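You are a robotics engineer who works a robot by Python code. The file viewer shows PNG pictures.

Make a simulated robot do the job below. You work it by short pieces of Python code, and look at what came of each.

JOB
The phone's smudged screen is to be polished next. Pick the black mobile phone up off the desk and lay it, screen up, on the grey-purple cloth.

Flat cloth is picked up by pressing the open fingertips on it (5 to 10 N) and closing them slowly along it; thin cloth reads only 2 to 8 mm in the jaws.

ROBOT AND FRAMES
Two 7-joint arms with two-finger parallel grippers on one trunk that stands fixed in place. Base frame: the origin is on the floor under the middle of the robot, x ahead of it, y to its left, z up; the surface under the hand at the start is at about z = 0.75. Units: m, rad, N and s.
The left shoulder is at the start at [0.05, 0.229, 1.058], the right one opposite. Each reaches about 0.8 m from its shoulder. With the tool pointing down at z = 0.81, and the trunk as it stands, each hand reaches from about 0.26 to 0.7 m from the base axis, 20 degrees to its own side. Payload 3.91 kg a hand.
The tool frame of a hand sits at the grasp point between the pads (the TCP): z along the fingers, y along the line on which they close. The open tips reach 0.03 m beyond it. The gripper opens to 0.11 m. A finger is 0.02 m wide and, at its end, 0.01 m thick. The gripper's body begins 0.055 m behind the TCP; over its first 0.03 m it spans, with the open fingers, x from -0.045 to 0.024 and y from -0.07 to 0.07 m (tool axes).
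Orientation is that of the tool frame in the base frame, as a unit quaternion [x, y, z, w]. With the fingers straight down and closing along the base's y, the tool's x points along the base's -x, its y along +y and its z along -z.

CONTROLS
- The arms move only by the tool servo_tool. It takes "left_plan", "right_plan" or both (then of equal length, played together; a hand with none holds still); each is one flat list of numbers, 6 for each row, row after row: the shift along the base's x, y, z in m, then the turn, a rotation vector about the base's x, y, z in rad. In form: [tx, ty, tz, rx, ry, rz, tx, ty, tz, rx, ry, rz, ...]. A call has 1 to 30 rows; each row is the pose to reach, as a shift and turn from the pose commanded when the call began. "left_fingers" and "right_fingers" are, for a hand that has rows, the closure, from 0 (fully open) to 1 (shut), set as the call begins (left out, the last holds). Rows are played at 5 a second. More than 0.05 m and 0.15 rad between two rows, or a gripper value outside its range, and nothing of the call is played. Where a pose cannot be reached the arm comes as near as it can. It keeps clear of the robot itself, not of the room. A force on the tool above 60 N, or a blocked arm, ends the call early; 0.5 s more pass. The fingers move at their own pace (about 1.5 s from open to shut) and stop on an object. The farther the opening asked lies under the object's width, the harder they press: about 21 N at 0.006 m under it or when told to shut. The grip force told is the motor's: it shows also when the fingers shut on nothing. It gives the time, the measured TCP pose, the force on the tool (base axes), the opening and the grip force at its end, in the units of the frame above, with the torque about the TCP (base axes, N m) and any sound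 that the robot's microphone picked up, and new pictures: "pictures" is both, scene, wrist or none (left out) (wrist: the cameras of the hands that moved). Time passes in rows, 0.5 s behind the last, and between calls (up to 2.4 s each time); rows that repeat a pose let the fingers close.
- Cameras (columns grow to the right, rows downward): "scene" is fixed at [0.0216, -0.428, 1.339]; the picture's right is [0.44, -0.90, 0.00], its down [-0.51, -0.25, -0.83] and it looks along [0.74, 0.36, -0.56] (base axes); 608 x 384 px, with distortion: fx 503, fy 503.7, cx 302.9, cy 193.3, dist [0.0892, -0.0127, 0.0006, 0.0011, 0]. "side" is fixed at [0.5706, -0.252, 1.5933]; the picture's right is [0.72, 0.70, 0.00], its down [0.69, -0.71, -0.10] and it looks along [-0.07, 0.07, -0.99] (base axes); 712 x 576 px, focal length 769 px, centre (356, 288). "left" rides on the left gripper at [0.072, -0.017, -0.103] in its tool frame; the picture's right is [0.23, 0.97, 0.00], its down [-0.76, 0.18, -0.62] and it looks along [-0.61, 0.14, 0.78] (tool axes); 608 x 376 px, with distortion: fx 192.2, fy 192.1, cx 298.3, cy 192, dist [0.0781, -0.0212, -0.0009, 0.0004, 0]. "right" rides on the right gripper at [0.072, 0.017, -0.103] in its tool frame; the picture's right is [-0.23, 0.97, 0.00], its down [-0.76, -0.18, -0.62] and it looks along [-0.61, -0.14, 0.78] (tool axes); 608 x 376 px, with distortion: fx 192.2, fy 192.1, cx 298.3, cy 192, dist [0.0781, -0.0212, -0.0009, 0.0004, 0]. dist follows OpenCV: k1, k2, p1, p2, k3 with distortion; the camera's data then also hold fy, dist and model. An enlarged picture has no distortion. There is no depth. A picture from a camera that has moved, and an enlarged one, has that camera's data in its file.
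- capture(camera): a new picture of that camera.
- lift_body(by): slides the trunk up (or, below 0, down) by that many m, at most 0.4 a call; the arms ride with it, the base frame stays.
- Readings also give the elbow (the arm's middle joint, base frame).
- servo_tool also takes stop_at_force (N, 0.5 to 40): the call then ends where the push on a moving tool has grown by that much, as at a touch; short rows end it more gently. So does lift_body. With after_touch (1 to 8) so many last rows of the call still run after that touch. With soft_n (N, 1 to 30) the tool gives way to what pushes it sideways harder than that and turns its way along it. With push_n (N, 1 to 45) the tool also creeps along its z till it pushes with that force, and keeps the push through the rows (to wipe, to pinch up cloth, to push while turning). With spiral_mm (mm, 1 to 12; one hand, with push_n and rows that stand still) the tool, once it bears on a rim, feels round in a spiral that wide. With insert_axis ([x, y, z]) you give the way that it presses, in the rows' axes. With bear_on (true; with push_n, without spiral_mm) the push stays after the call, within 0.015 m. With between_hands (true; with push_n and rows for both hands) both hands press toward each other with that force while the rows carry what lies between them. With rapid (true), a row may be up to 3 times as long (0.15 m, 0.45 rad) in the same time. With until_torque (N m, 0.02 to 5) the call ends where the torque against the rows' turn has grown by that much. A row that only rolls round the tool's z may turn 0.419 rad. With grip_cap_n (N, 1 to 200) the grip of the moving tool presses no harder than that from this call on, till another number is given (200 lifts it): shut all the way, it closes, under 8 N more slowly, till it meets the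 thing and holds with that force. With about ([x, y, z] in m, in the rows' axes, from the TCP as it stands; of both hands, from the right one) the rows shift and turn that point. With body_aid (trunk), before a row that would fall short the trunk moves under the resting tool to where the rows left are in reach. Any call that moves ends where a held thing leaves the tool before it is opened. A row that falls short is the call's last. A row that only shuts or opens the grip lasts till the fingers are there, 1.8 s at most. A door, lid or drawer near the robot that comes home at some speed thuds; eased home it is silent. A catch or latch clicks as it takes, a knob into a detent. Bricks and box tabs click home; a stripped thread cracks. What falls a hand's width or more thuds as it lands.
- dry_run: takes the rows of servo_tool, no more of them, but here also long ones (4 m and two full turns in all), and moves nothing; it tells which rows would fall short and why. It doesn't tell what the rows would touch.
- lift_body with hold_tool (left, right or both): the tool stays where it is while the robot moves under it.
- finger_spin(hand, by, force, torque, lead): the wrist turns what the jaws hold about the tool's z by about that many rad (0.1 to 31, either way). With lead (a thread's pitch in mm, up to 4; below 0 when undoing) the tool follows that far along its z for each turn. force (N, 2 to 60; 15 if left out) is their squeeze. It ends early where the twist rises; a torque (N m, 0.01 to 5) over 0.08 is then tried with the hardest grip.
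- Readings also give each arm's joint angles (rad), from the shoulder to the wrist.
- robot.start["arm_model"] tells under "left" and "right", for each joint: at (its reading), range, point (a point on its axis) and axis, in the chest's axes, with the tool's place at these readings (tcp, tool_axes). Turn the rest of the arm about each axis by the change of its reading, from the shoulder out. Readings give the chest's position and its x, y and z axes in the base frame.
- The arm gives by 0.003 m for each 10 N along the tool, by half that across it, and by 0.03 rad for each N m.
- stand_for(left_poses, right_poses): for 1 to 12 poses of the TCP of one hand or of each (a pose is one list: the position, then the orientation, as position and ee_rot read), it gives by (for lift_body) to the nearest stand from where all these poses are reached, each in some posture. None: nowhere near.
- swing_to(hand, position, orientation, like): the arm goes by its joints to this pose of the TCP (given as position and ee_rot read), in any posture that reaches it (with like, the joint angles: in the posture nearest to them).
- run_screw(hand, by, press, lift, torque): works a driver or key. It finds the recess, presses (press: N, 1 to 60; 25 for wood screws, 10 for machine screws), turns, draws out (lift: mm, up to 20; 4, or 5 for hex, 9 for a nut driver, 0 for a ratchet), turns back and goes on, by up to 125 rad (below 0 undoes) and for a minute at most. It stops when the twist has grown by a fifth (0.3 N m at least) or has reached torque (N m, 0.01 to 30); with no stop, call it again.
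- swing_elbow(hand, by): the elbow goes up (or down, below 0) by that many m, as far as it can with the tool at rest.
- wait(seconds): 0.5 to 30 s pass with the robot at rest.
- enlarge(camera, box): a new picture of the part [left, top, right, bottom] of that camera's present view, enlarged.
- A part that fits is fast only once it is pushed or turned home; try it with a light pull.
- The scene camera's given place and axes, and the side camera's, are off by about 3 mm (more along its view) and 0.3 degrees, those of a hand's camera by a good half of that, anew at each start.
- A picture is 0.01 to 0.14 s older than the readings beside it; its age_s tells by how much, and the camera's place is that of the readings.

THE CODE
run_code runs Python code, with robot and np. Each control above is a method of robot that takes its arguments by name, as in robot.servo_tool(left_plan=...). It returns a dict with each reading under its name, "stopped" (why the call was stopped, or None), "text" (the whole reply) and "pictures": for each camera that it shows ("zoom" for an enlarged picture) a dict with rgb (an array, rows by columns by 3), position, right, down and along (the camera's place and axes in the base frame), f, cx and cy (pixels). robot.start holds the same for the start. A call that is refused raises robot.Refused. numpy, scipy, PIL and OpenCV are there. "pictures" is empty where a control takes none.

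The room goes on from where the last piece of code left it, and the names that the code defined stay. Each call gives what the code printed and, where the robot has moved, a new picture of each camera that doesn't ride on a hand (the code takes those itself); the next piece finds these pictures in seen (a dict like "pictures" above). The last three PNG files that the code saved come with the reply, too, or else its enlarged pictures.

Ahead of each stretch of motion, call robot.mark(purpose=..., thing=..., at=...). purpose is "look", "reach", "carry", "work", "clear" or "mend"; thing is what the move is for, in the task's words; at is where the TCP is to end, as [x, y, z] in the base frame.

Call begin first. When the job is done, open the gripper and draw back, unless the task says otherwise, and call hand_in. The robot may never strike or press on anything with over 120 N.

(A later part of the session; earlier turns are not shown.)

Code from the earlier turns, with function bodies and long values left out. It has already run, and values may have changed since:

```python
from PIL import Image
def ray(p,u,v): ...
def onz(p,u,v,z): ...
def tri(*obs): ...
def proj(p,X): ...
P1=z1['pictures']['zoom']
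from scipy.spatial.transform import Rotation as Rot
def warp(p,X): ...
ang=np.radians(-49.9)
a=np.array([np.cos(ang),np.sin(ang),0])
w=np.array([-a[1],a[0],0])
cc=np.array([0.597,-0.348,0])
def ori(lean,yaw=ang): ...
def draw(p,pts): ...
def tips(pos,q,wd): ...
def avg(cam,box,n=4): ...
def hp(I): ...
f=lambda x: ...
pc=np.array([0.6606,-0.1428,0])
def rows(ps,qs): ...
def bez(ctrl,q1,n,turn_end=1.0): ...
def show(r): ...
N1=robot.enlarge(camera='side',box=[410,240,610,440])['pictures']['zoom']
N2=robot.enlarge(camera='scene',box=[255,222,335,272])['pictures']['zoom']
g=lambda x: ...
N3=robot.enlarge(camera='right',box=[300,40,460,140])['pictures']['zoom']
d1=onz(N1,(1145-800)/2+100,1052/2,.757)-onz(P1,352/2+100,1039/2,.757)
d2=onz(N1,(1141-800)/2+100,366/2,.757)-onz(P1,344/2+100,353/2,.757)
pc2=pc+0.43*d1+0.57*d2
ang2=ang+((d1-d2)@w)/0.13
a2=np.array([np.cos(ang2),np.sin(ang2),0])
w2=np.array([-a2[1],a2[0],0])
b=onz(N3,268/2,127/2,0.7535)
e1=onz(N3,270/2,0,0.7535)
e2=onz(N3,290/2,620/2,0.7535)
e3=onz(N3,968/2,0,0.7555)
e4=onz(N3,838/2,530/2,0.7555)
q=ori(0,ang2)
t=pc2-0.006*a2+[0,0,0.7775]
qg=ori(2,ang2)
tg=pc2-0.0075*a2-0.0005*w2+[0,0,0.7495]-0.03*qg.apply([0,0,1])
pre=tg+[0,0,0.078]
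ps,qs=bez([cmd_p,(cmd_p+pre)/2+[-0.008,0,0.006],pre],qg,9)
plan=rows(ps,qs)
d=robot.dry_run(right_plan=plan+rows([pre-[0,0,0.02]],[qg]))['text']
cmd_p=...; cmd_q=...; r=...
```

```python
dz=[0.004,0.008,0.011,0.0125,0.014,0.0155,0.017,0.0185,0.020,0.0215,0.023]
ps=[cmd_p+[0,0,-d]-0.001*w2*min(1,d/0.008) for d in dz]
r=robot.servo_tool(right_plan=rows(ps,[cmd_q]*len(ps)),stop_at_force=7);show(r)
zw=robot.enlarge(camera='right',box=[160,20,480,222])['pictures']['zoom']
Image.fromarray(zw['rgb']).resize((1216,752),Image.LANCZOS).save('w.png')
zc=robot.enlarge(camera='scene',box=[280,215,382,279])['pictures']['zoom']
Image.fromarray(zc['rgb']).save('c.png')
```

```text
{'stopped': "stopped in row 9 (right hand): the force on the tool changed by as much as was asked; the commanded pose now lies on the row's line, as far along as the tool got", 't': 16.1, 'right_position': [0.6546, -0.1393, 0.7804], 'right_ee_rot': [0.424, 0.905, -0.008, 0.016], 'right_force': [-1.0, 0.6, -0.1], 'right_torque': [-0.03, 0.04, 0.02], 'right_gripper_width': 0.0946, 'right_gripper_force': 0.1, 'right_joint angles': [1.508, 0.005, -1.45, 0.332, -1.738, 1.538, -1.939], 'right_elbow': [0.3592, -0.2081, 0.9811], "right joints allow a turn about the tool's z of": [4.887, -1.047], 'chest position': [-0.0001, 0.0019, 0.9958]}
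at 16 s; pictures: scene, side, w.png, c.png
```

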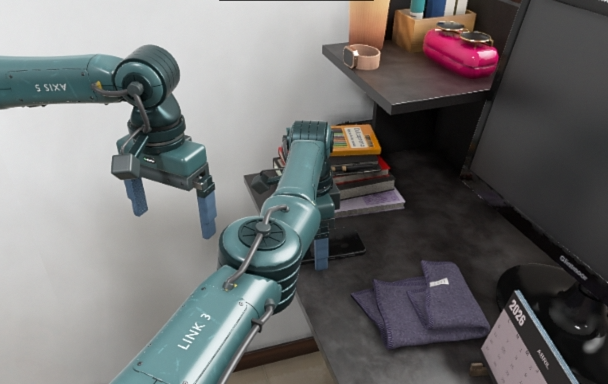

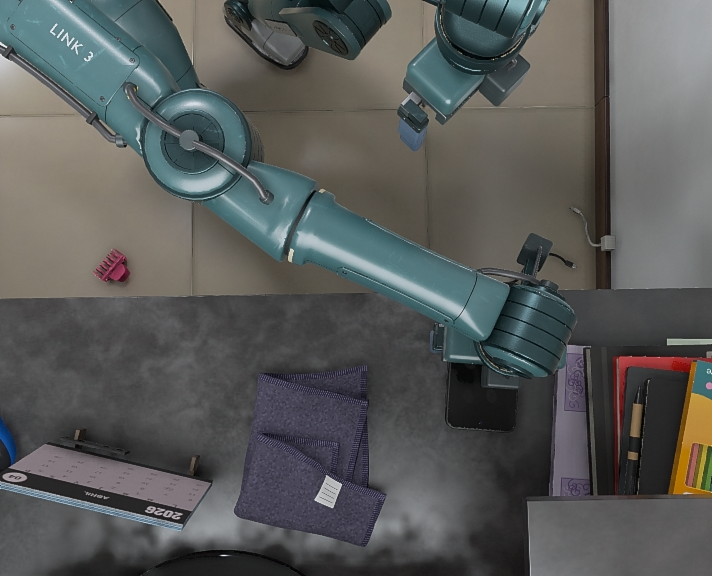

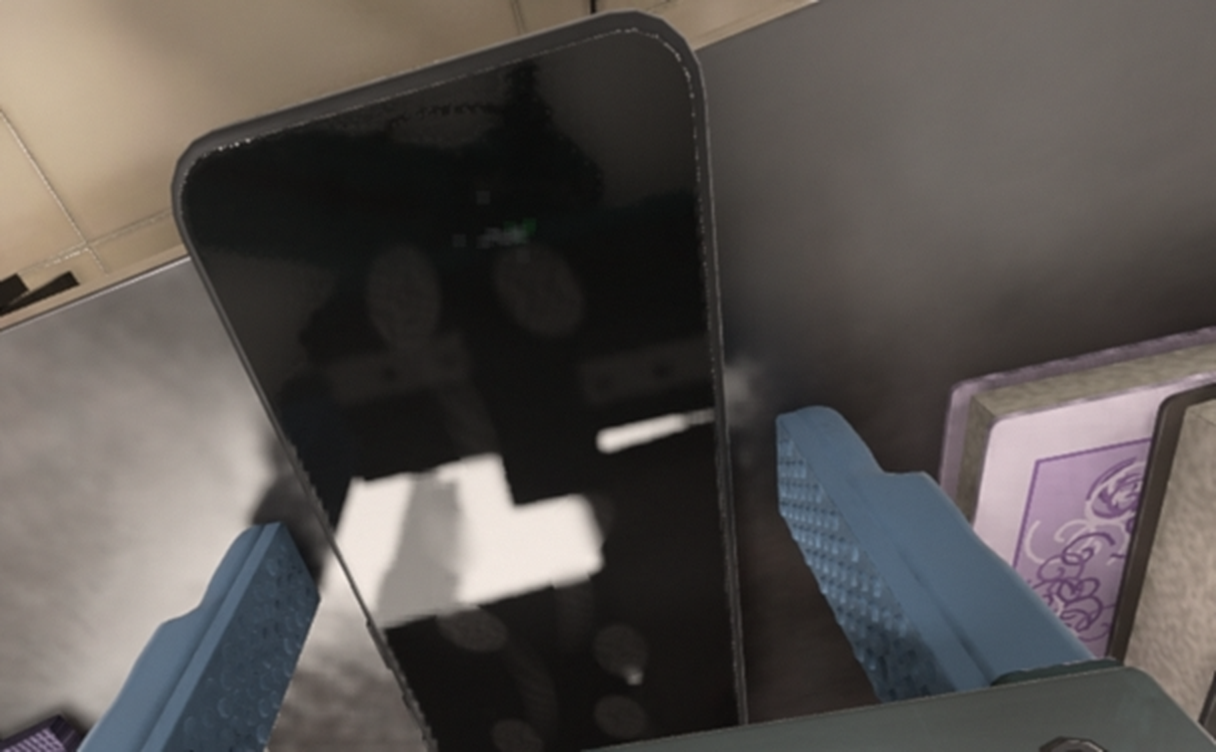

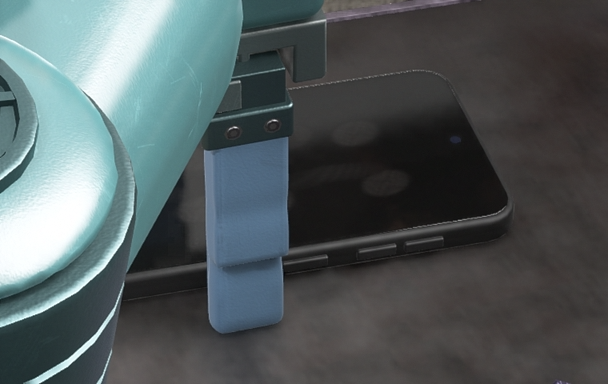

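```python
cmd_p=np.array([ps[-1][0],ps[-1][1],r['right_position'][2]])
sh=np.array([0,0,-0.002])+0.0005*w2
r=robot.servo_tool(right_plan=[*map(float,sh),0,0,0]);show(r);cmd_p=cmd_p+sh
if 1.5<r['right_force'][2]<9:
    r=robot.servo_tool(right_plan=[0.0]*6,right_fingers=1.0);show(r)
zw=robot.enlarge(camera='right',box=[160,20,480,222])['pictures']['zoom'];ZG=zw
Image.fromarray(zw['rgb']).resize((1216,752),Image.LANCZOS).save('w.png')
zc=robot.enlarge(camera='scene',box=[280,215,382,279])['pictures']['zoom']
Image.fromarray(g(zc['rgb'])).resize((1216,768),Image.LANCZOS).save('c.png')
```

```text
{'stopped': None, 't': 16.5, 'right_position': [0.6549, -0.139, 0.7803], 'right_ee_rot': [0.425, 0.905, -0.008, 0.017], 'right_force': [0.1, -2.9, 4.4], 'right_torque': [-0.11, 0.17, 0.01], 'right_gripper_width': 0.0946, 'right_gripper_force': 0.7, 'right_joint angles': [1.51, -0.007, -1.45, 0.311, -1.738, 1.536, -1.95], 'right_elbow': [0.359, -0.2089, 0.9771], "right joints allow a turn about the tool's z of": [5.061, -1.047], 'chest position': [-0.0003, 0.0019, 0.996]}
{'stopped': None, 't': 18.1, 'right_position': [0.6542, -0.1369, 0.781], 'right_ee_rot': [0.423, 0.906, -0.007, 0.014], 'right_force': [1.2, -0.7, 3.8], 'right_mean force': [0.43, -1.22, 3.77], 'right_torque': [-0.07, 0.06, -0.03], 'right_gripper_width': 0.0754, 'right_gripper_force': 21.1, 'right_joint angles': [1.51, -0.012, -1.449, 0.3, -1.735, 1.536, -1.957], 'right_elbow': [0.3578, -0.208, 0.9812], "right joints allow a turn about the tool's z of": [5.061, -1.047], 'chest position': [-0.0002, 0.0019, 0.9959]}
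at 18 s; pictures: scene, side, w.png, c.png
```

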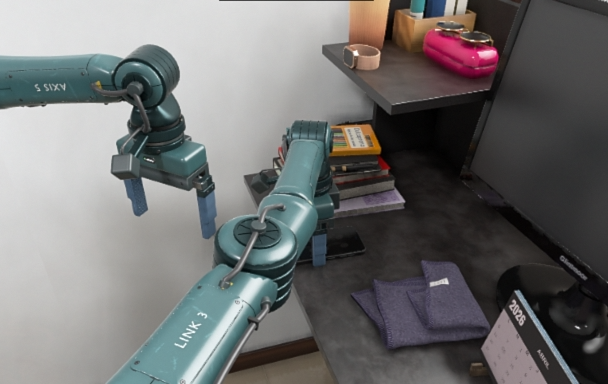

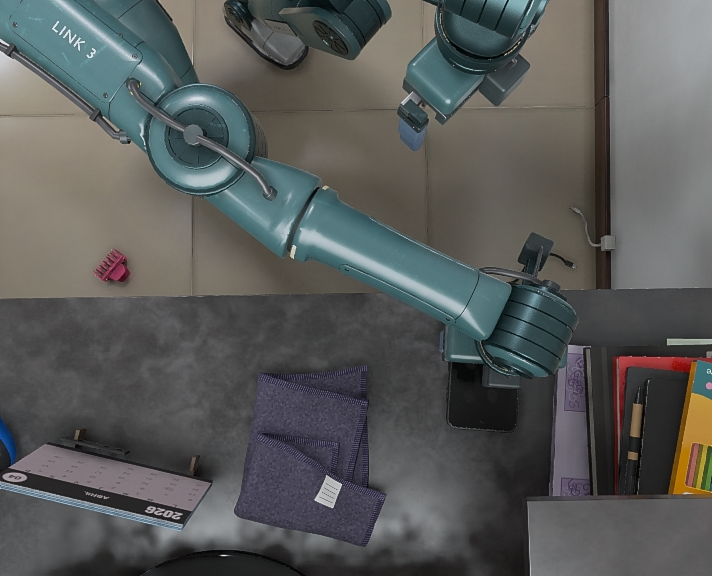

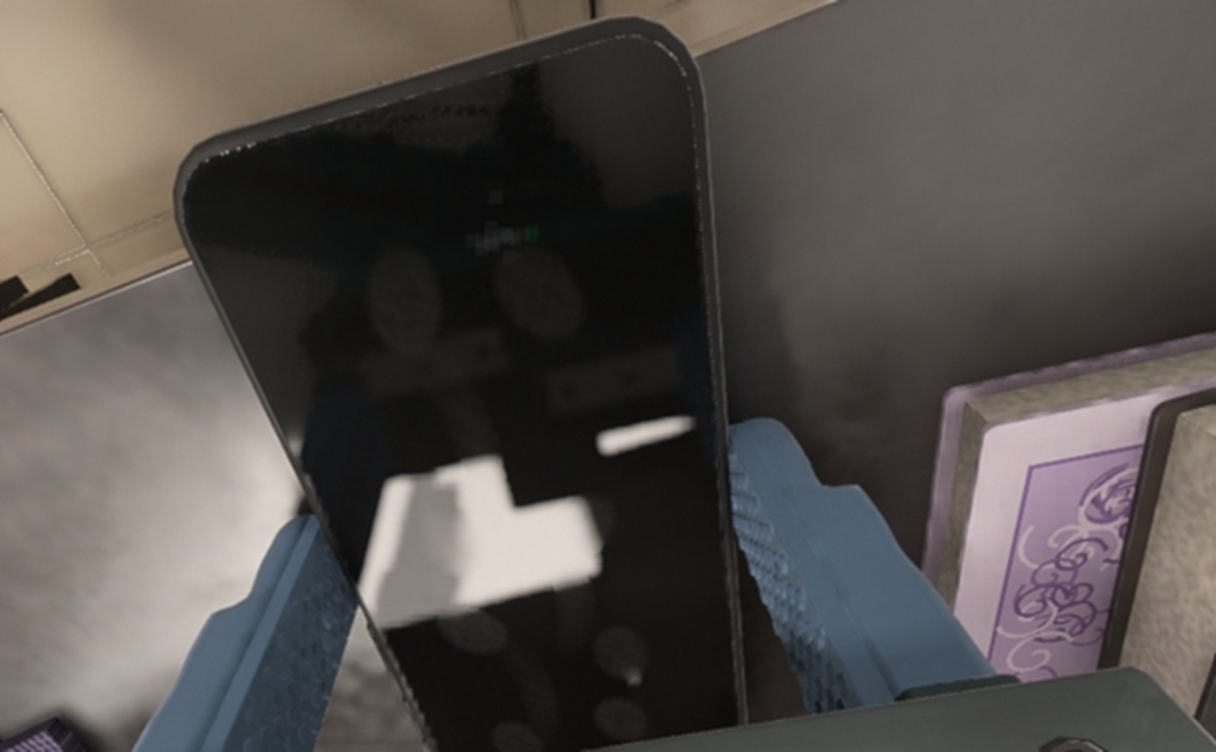

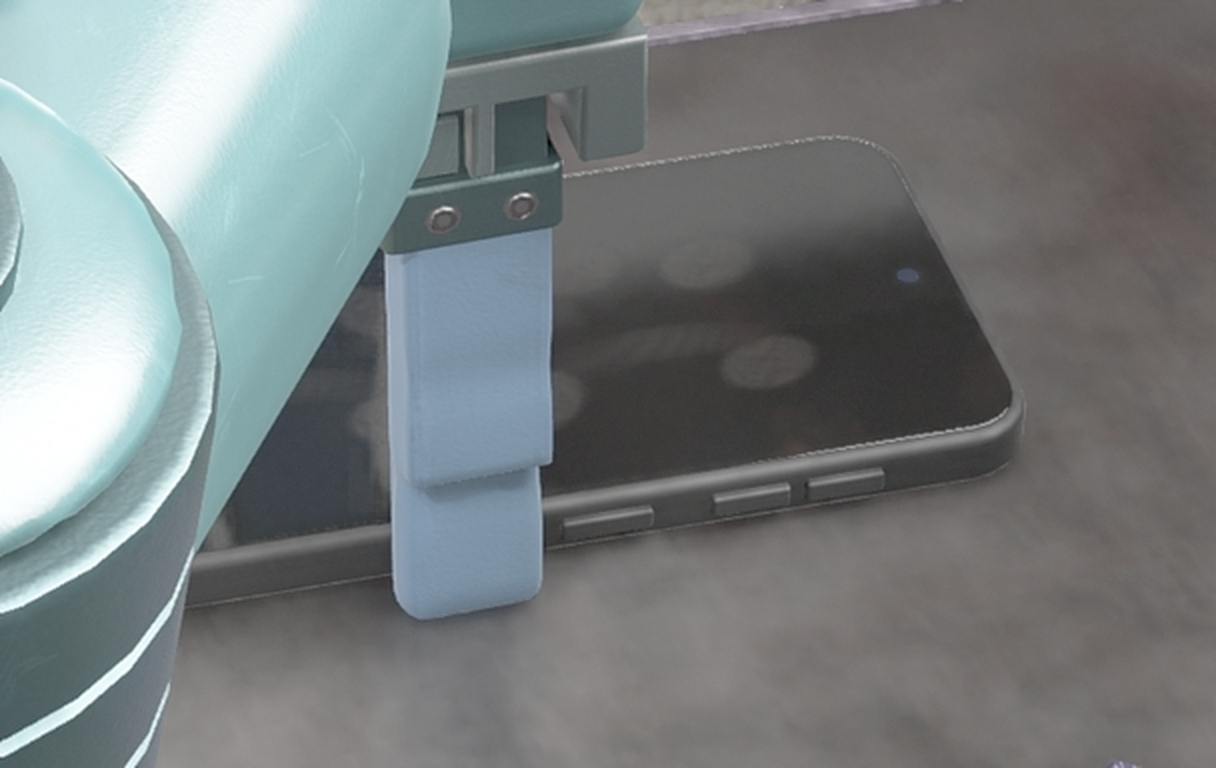

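```python
tcp_g=np.array(r['right_position'])
ps=[cmd_p+[0,0,d] for d in (0.0015,0.003,0.005,0.0075,0.010,0.012)]
robot.mark(purpose='carry',thing='black mobile phone',at=[float(x) for x in ps[-1]])
r=robot.servo_tool(right_plan=rows(ps,[cmd_q]*len(ps)));show(r);cmd_p=ps[-1]
zw=robot.enlarge(camera='right',box=[160,20,480,222])['pictures']['zoom']
Image.fromarray(zw['rgb']).resize((1216,752),Image.LANCZOS).save('w.png')
zc=robot.enlarge(camera='scene',box=[280,215,382,279])['pictures']['zoom']
Image.fromarray(g(zc['rgb'])).resize((1216,768),Image.LANCZOS).save('c.png')
```

```text
{'stopped': None, 't': 19.7, 'right_position': [0.6549, -0.1367, 0.7899], 'right_ee_rot': [0.423, 0.906, -0.007, 0.014], 'right_force': [-0.7, -0.4, -1.6], 'right_torque': [0.03, 0.03, 0.0], 'right_gripper_width': 0.0754, 'right_gripper_force': 20.5, 'right_joint angles': [1.527, -0.014, -1.447, 0.297, -1.731, 1.553, -1.96], 'right_elbow': [0.3568, -0.2044, 0.9858], "right joints allow a turn about the tool's z of": [5.061, -1.047], 'chest position': [0.0002, 0.0018, 0.9959]}
at 20 s; pictures: scene, side, w.png, c.png
```

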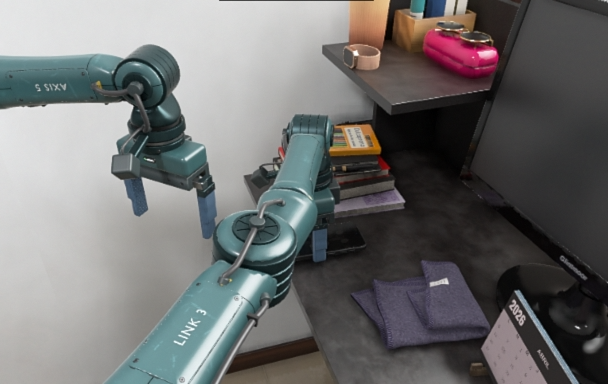

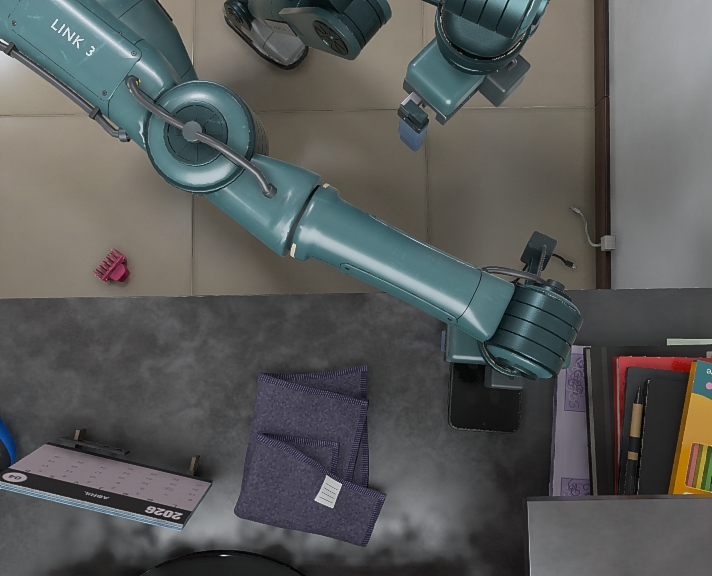

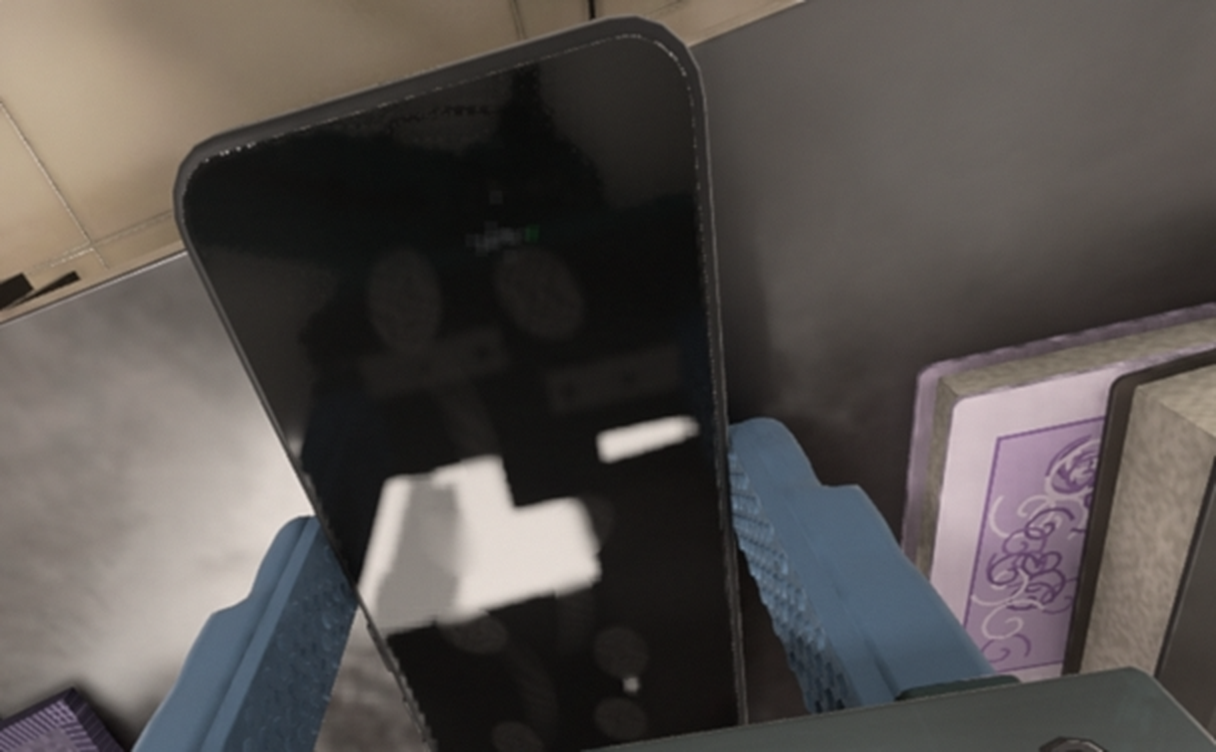

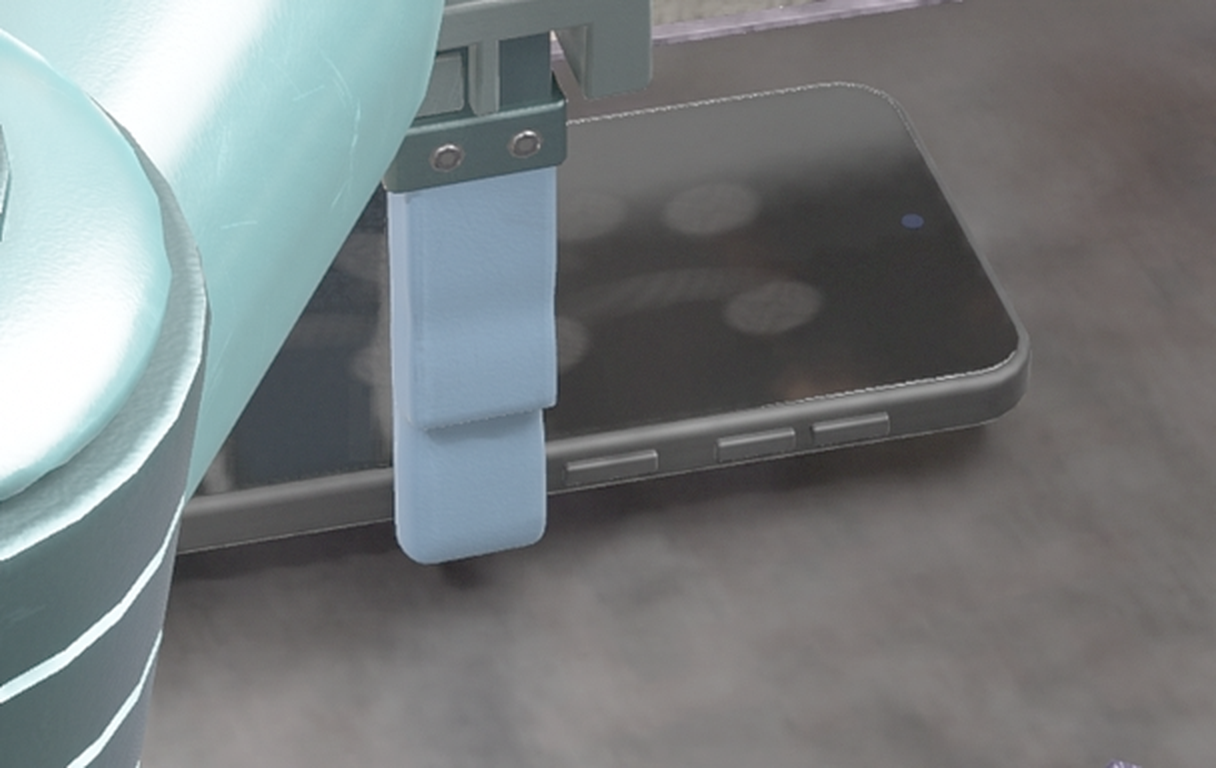

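```python
off=pc2+0.0012*w2-0.0006*a2+[0,0,0.750]-tcp_g
dR=Rot.from_rotvec([0,0,np.radians(6)])
goal=cc+0.021*a-0.012*w+[0,0,0.787]
tp=goal-dR.apply(off);qp=dR*cmd_q
pre=tp+[0,0,0.012]
ps,qs=bez([cmd_p,cmd_p+[-0.012,-0.035,0.055],pre+[0.008,0.03,0.03],pre],qp,22)
plan=rows(ps,qs);print(tp,np.array(ps)[::2])
d=robot.dry_run(right_plan=plan+rows([tp-[0,0,0.025]],[qp]))['text'];print(d)
if 'every row' in d:
    robot.mark(purpose='carry',thing='black mobile phone',at=[float(x) for x in tp])
    r=robot.servo_tool(right_plan=plan,pictures='wrist');show(r)
    cmd_p,cmd_q=ps[-1],qs[-1]
    zw=robot.enlarge(camera='right',box=[160,20,480,222])['pictures']['zoom']
    Image.fromarray(zw['rgb']).resize((1216,752),Image.LANCZOS).save('w2.png')
    zc=robot.enlarge(camera='scene',box=[335,240,515,370])['pictures']['zoom']
    Image.fromarray(zc['rgb']).save('c.png')
    zl=robot.enlarge(camera='left',box=[0,60,200,220])['pictures']['zoom']
    Image.fromarray(zl['rgb']).save('l.png')
```

```text
[ 0.5927 -0.3656  0.818 ] [[ 0.6551 -0.1401  0.7916]
 [ 0.6528 -0.1471  0.8001]
 [ 0.6482 -0.1626  0.8124]
 [ 0.6414 -0.186   0.8244]
 [ 0.6333 -0.215   0.8341]
 [ 0.6245 -0.2471  0.841 ]
 [ 0.6157 -0.2796  0.8447]
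 [ 0.6074 -0.3102  0.8451]
 [ 0.6005 -0.3363  0.8422]
 [ 0.5955 -0.3552  0.8367]
 [ 0.593  -0.3645  0.831 ]]
every row is in reach
{'stopped': None, 't': 24.6, 'right_position': [0.5924, -0.3644, 0.8294], 'right_ee_rot': [0.377, 0.926, -0.007, 0.016], 'right_force': [0.0, 0.3, -1.6], 'right_torque': [0.03, 0.02, 0.0], 'right_gripper_width': 0.0754, 'right_gripper_force': 21.2, 'right_joint angles': [1.541, 0.728, -1.419, 1.007, -1.693, 1.653, -2.101], 'right_elbow': [0.2929, -0.4204, 0.9897], "right joints allow a turn about the tool's z of": [5.061, -0.873], 'chest position': [0.0001, 0.0018, 0.9959]}
at 25 s; pictures: scene, side, w2.png, c.png, l.png
```

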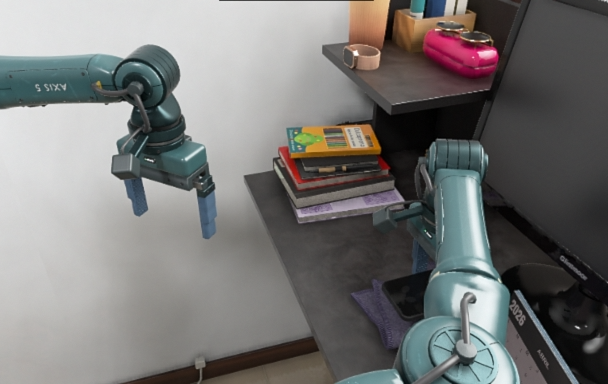

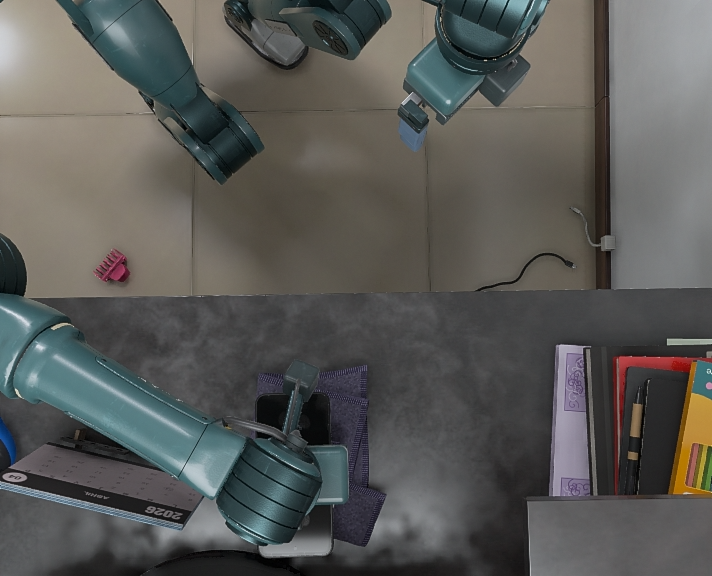

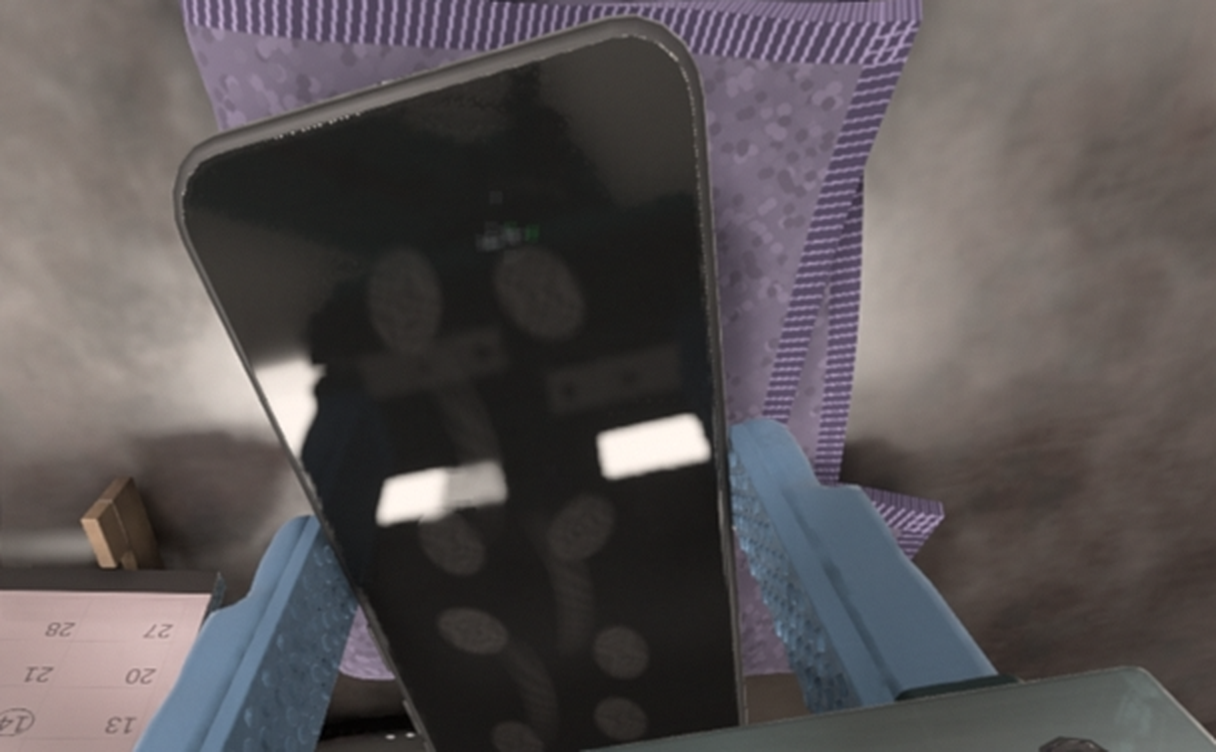

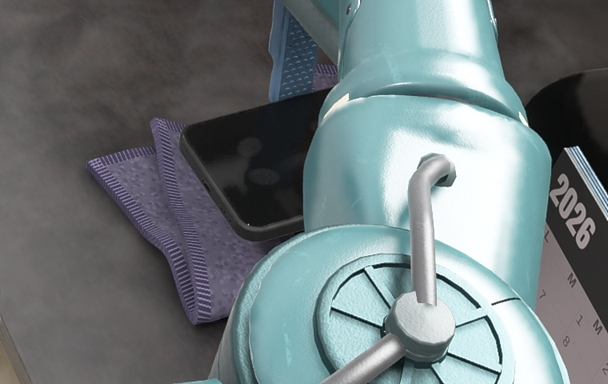

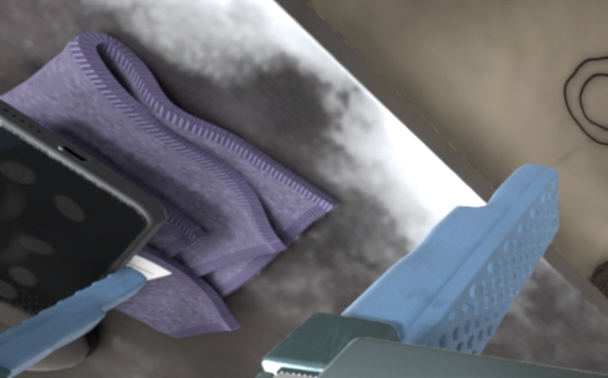

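```python
dz=[0.004,0.007]+list(np.arange(0.009,0.037,0.0018))
ps=[cmd_p+[0,0,-d]+0.002*w*min(1,d/0.007) for d in dz]
r=robot.servo_tool(right_plan=rows(ps,[cmd_q]*len(ps)),stop_at_force=2.5);show(r)
def look():
    zw=robot.enlarge(camera='right',box=[160,20,480,222])['pictures']['zoom']
    Image.fromarray(zw['rgb']).resize((1216,752),Image.LANCZOS).save('w2.png')
    zc=robot.enlarge(camera='scene',box=[335,240,515,370])['pictures']['zoom']
    Image.fromarray(zc['rgb']).save('c.png')
    zl=robot.enlarge(camera='left',box=[0,60,200,220])['pictures']['zoom']
    Image.fromarray(zl['rgb']).save('l.png')
look()
```

```text
{'stopped': "stopped in row 18 (right hand): the force on the tool changed by as much as was asked; the commanded pose now lies on the row's line, as far along as the tool got", 't': 28.6, 'right_position': [0.5934, -0.3633, 0.7978], 'right_ee_rot': [0.375, 0.927, -0.007, 0.017], 'right_force': [-0.1, 0.1, -0.6], 'right_torque': [-0.02, 0.02, 0.0], 'right_gripper_width': 0.0754, 'right_gripper_force': 21.0, 'right_joint angles': [1.489, 0.721, -1.428, 0.998, -1.703, 1.593, -2.101], 'right_elbow': [0.2961, -0.4151, 0.977], "right joints allow a turn about the tool's z of": [5.061, -0.873], 'chest position': [-0.0, 0.0019, 0.9959]}
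at 29 s; pictures: scene, side, w2.png, c.png, l.png
```

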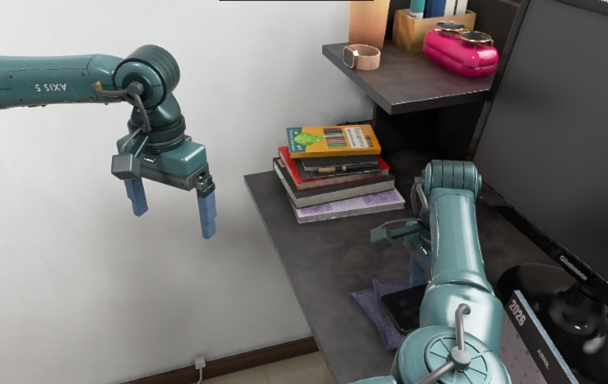

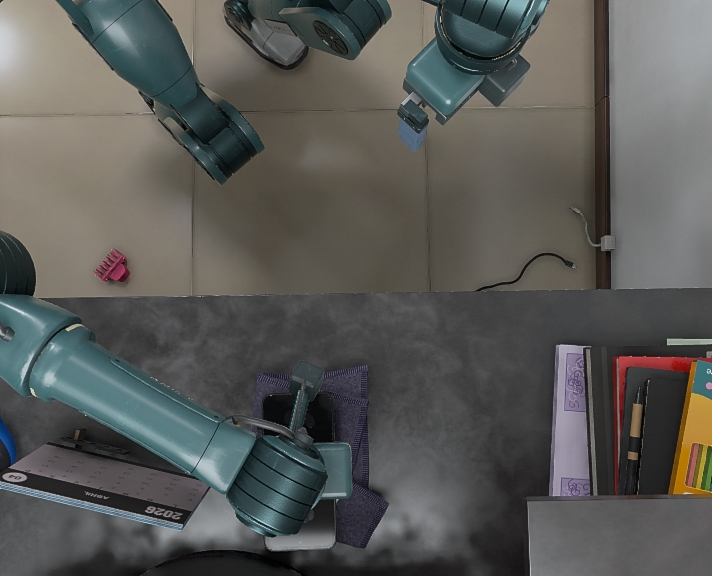

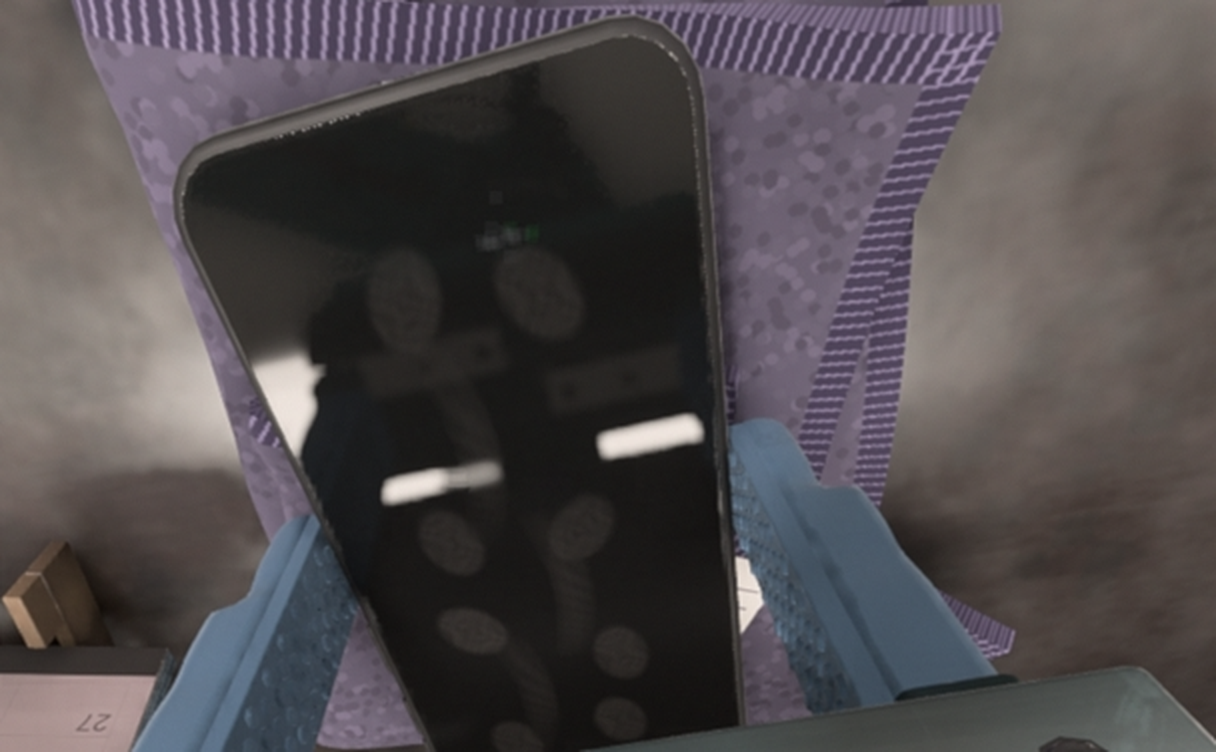

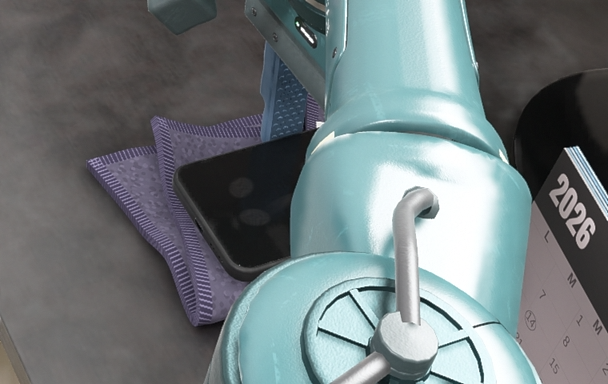

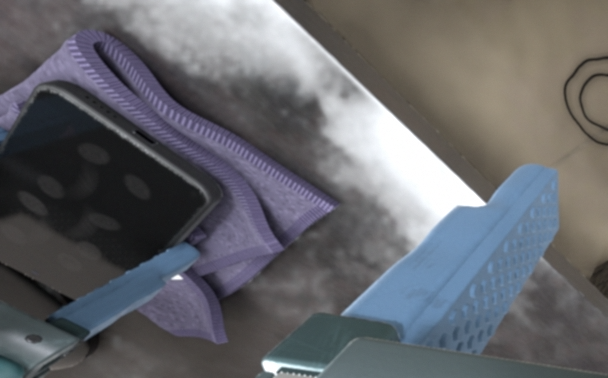

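```python
cmd_p=np.array([ps[-1][0],ps[-1][1],r['right_position'][2]])
end=np.array([0.49,-0.29,0.94])
robot.mark(purpose='clear',thing='black mobile phone',at=[float(x) for x in end])
r=robot.servo_tool(right_plan=[0.0]*6,right_fingers=0.15);show(r)
if r['right_gripper_width']>0.088:
    ps,qs=bez([cmd_p,cmd_p+[0,0,0.09],end+[0.06,-0.045,-0.02],end],cmd_q,11)
    r=robot.servo_tool(right_plan=rows(ps,qs));show(r);print([l for l in r['text'].splitlines() if 'sound' in l or 'heard' in l])
    cmd_p=ps[-1]
F1=robot.enlarge(camera='side',box=[190,356,430,576])['pictures']['zoom'];Image.fromarray(F1['rgb']).save('a.png')
F2=robot.enlarge(camera='scene',box=[335,240,535,370])['pictures']['zoom'];Image.fromarray(F2['rgb']).save('b.png')
F3=robot.enlarge(camera='right',box=[160,80,400,232])['pictures']['zoom'];Image.fromarray(F3['rgb']).resize((1216,752),Image.LANCZOS).save('c.png')
```

```text
{'stopped': None, 't': 29.4, 'right_position': [0.5939, -0.3621, 0.7966], 'right_ee_rot': [0.375, 0.927, -0.007, 0.017], 'right_force': [0.2, 0.3, 0.2], 'right_mean force': [0.24, 0.11, -0.16], 'right_torque': [0.0, -0.04, -0.01], 'right_gripper_width': 0.0935, 'right_gripper_force': 0.0, 'right_joint angles': [1.487, 0.721, -1.429, 0.998, -1.703, 1.592, -2.101], 'right_elbow': [0.2961, -0.4151, 0.977], "right joints allow a turn about the tool's z of": [5.061, -0.873], 'chest position': [-0.0, 0.0019, 0.9959]}
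{'stopped': None, 't': 31.9, 'right_position': [0.4907, -0.2883, 0.9414], 'right_ee_rot': [0.376, 0.926, -0.005, 0.017], 'right_force': [-1.1, 0.5, -0.4], 'right_torque': [0.0, 0.0, 0.02], 'right_gripper_width': 0.0936, 'right_gripper_force': 0.1, 'right_joint angles': [1.794, 0.892, -1.464, 1.576, -1.459, 1.843, -1.667], 'right_elbow': [0.2545, -0.4575, 1.0448], "right joints allow a turn about the tool's z of": [4.712, -1.222], 'chest position': [-0.0014, 0.0001, 0.9962]}
[]
at 32 s; pictures: scene, side, a.png, b.png, c.png
```

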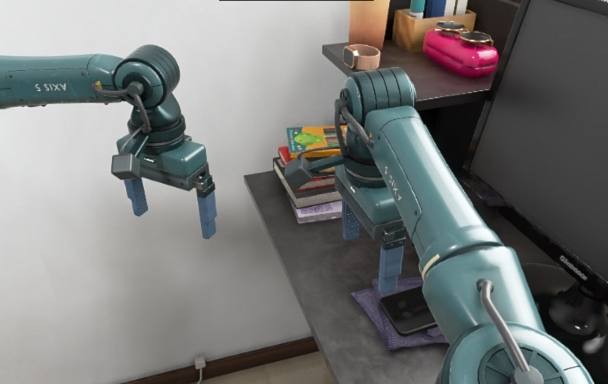

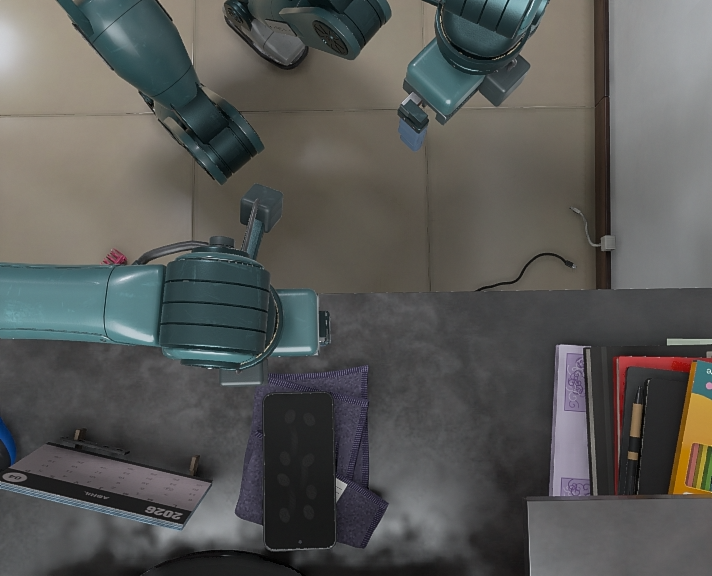

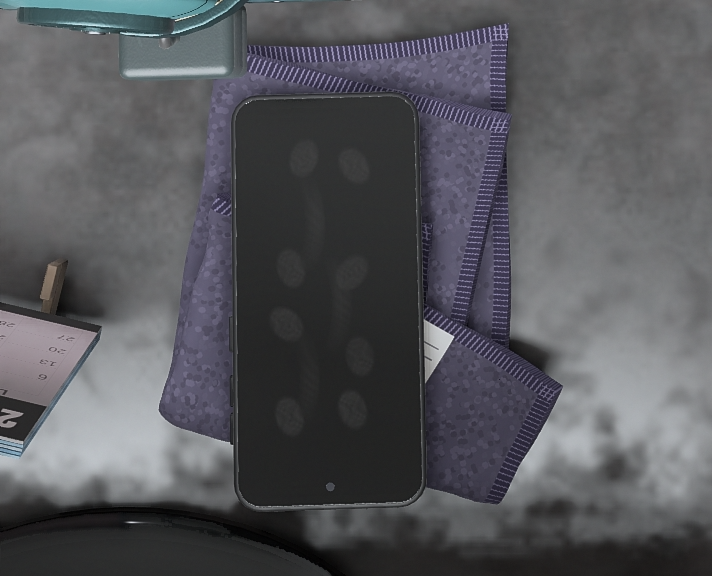

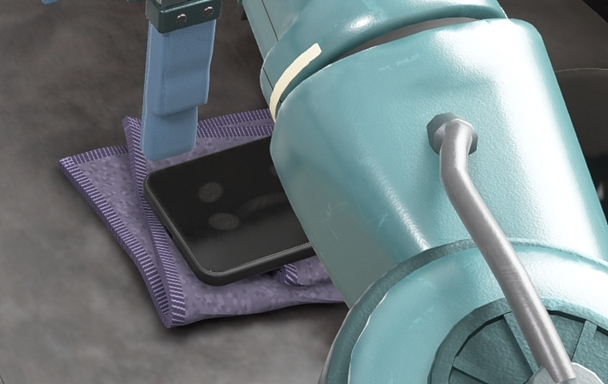

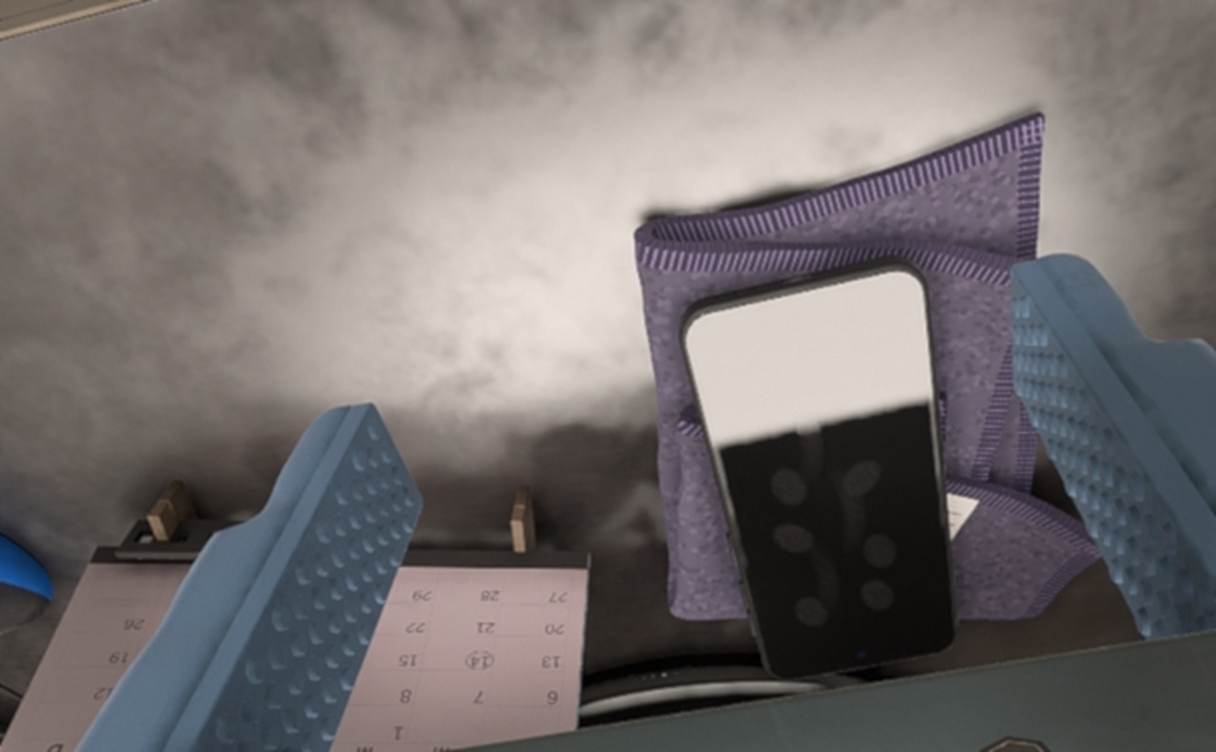

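```python
for s,c in [((330,487),(861,654)),((290,268),(788,487)),((351,272),(862,478)),((290,414),(811,611)),((352,409),(877,595))]:
    print(tri((F1,*s),(F3,c[0]/2,c[1]/2)))
```

```text
(array([ 0.6533, -0.4197,  0.782 ]), [0.0, 0.0])
(array([ 0.5828, -0.371 ,  0.7795]), [0.0, 0.0])
(array([ 0.6015, -0.355 ,  0.7795]), [0.0003, 0.0003])
(array([ 0.6223, -0.4107,  0.7829]), [0.0002, 0.0002])
(array([ 0.6387, -0.3924,  0.7816]), [0.0001, 0.0001])
at 32 s; pictures: none, as the robot has not moved
```

Request:
hand_in()

```text
Handed in.
```

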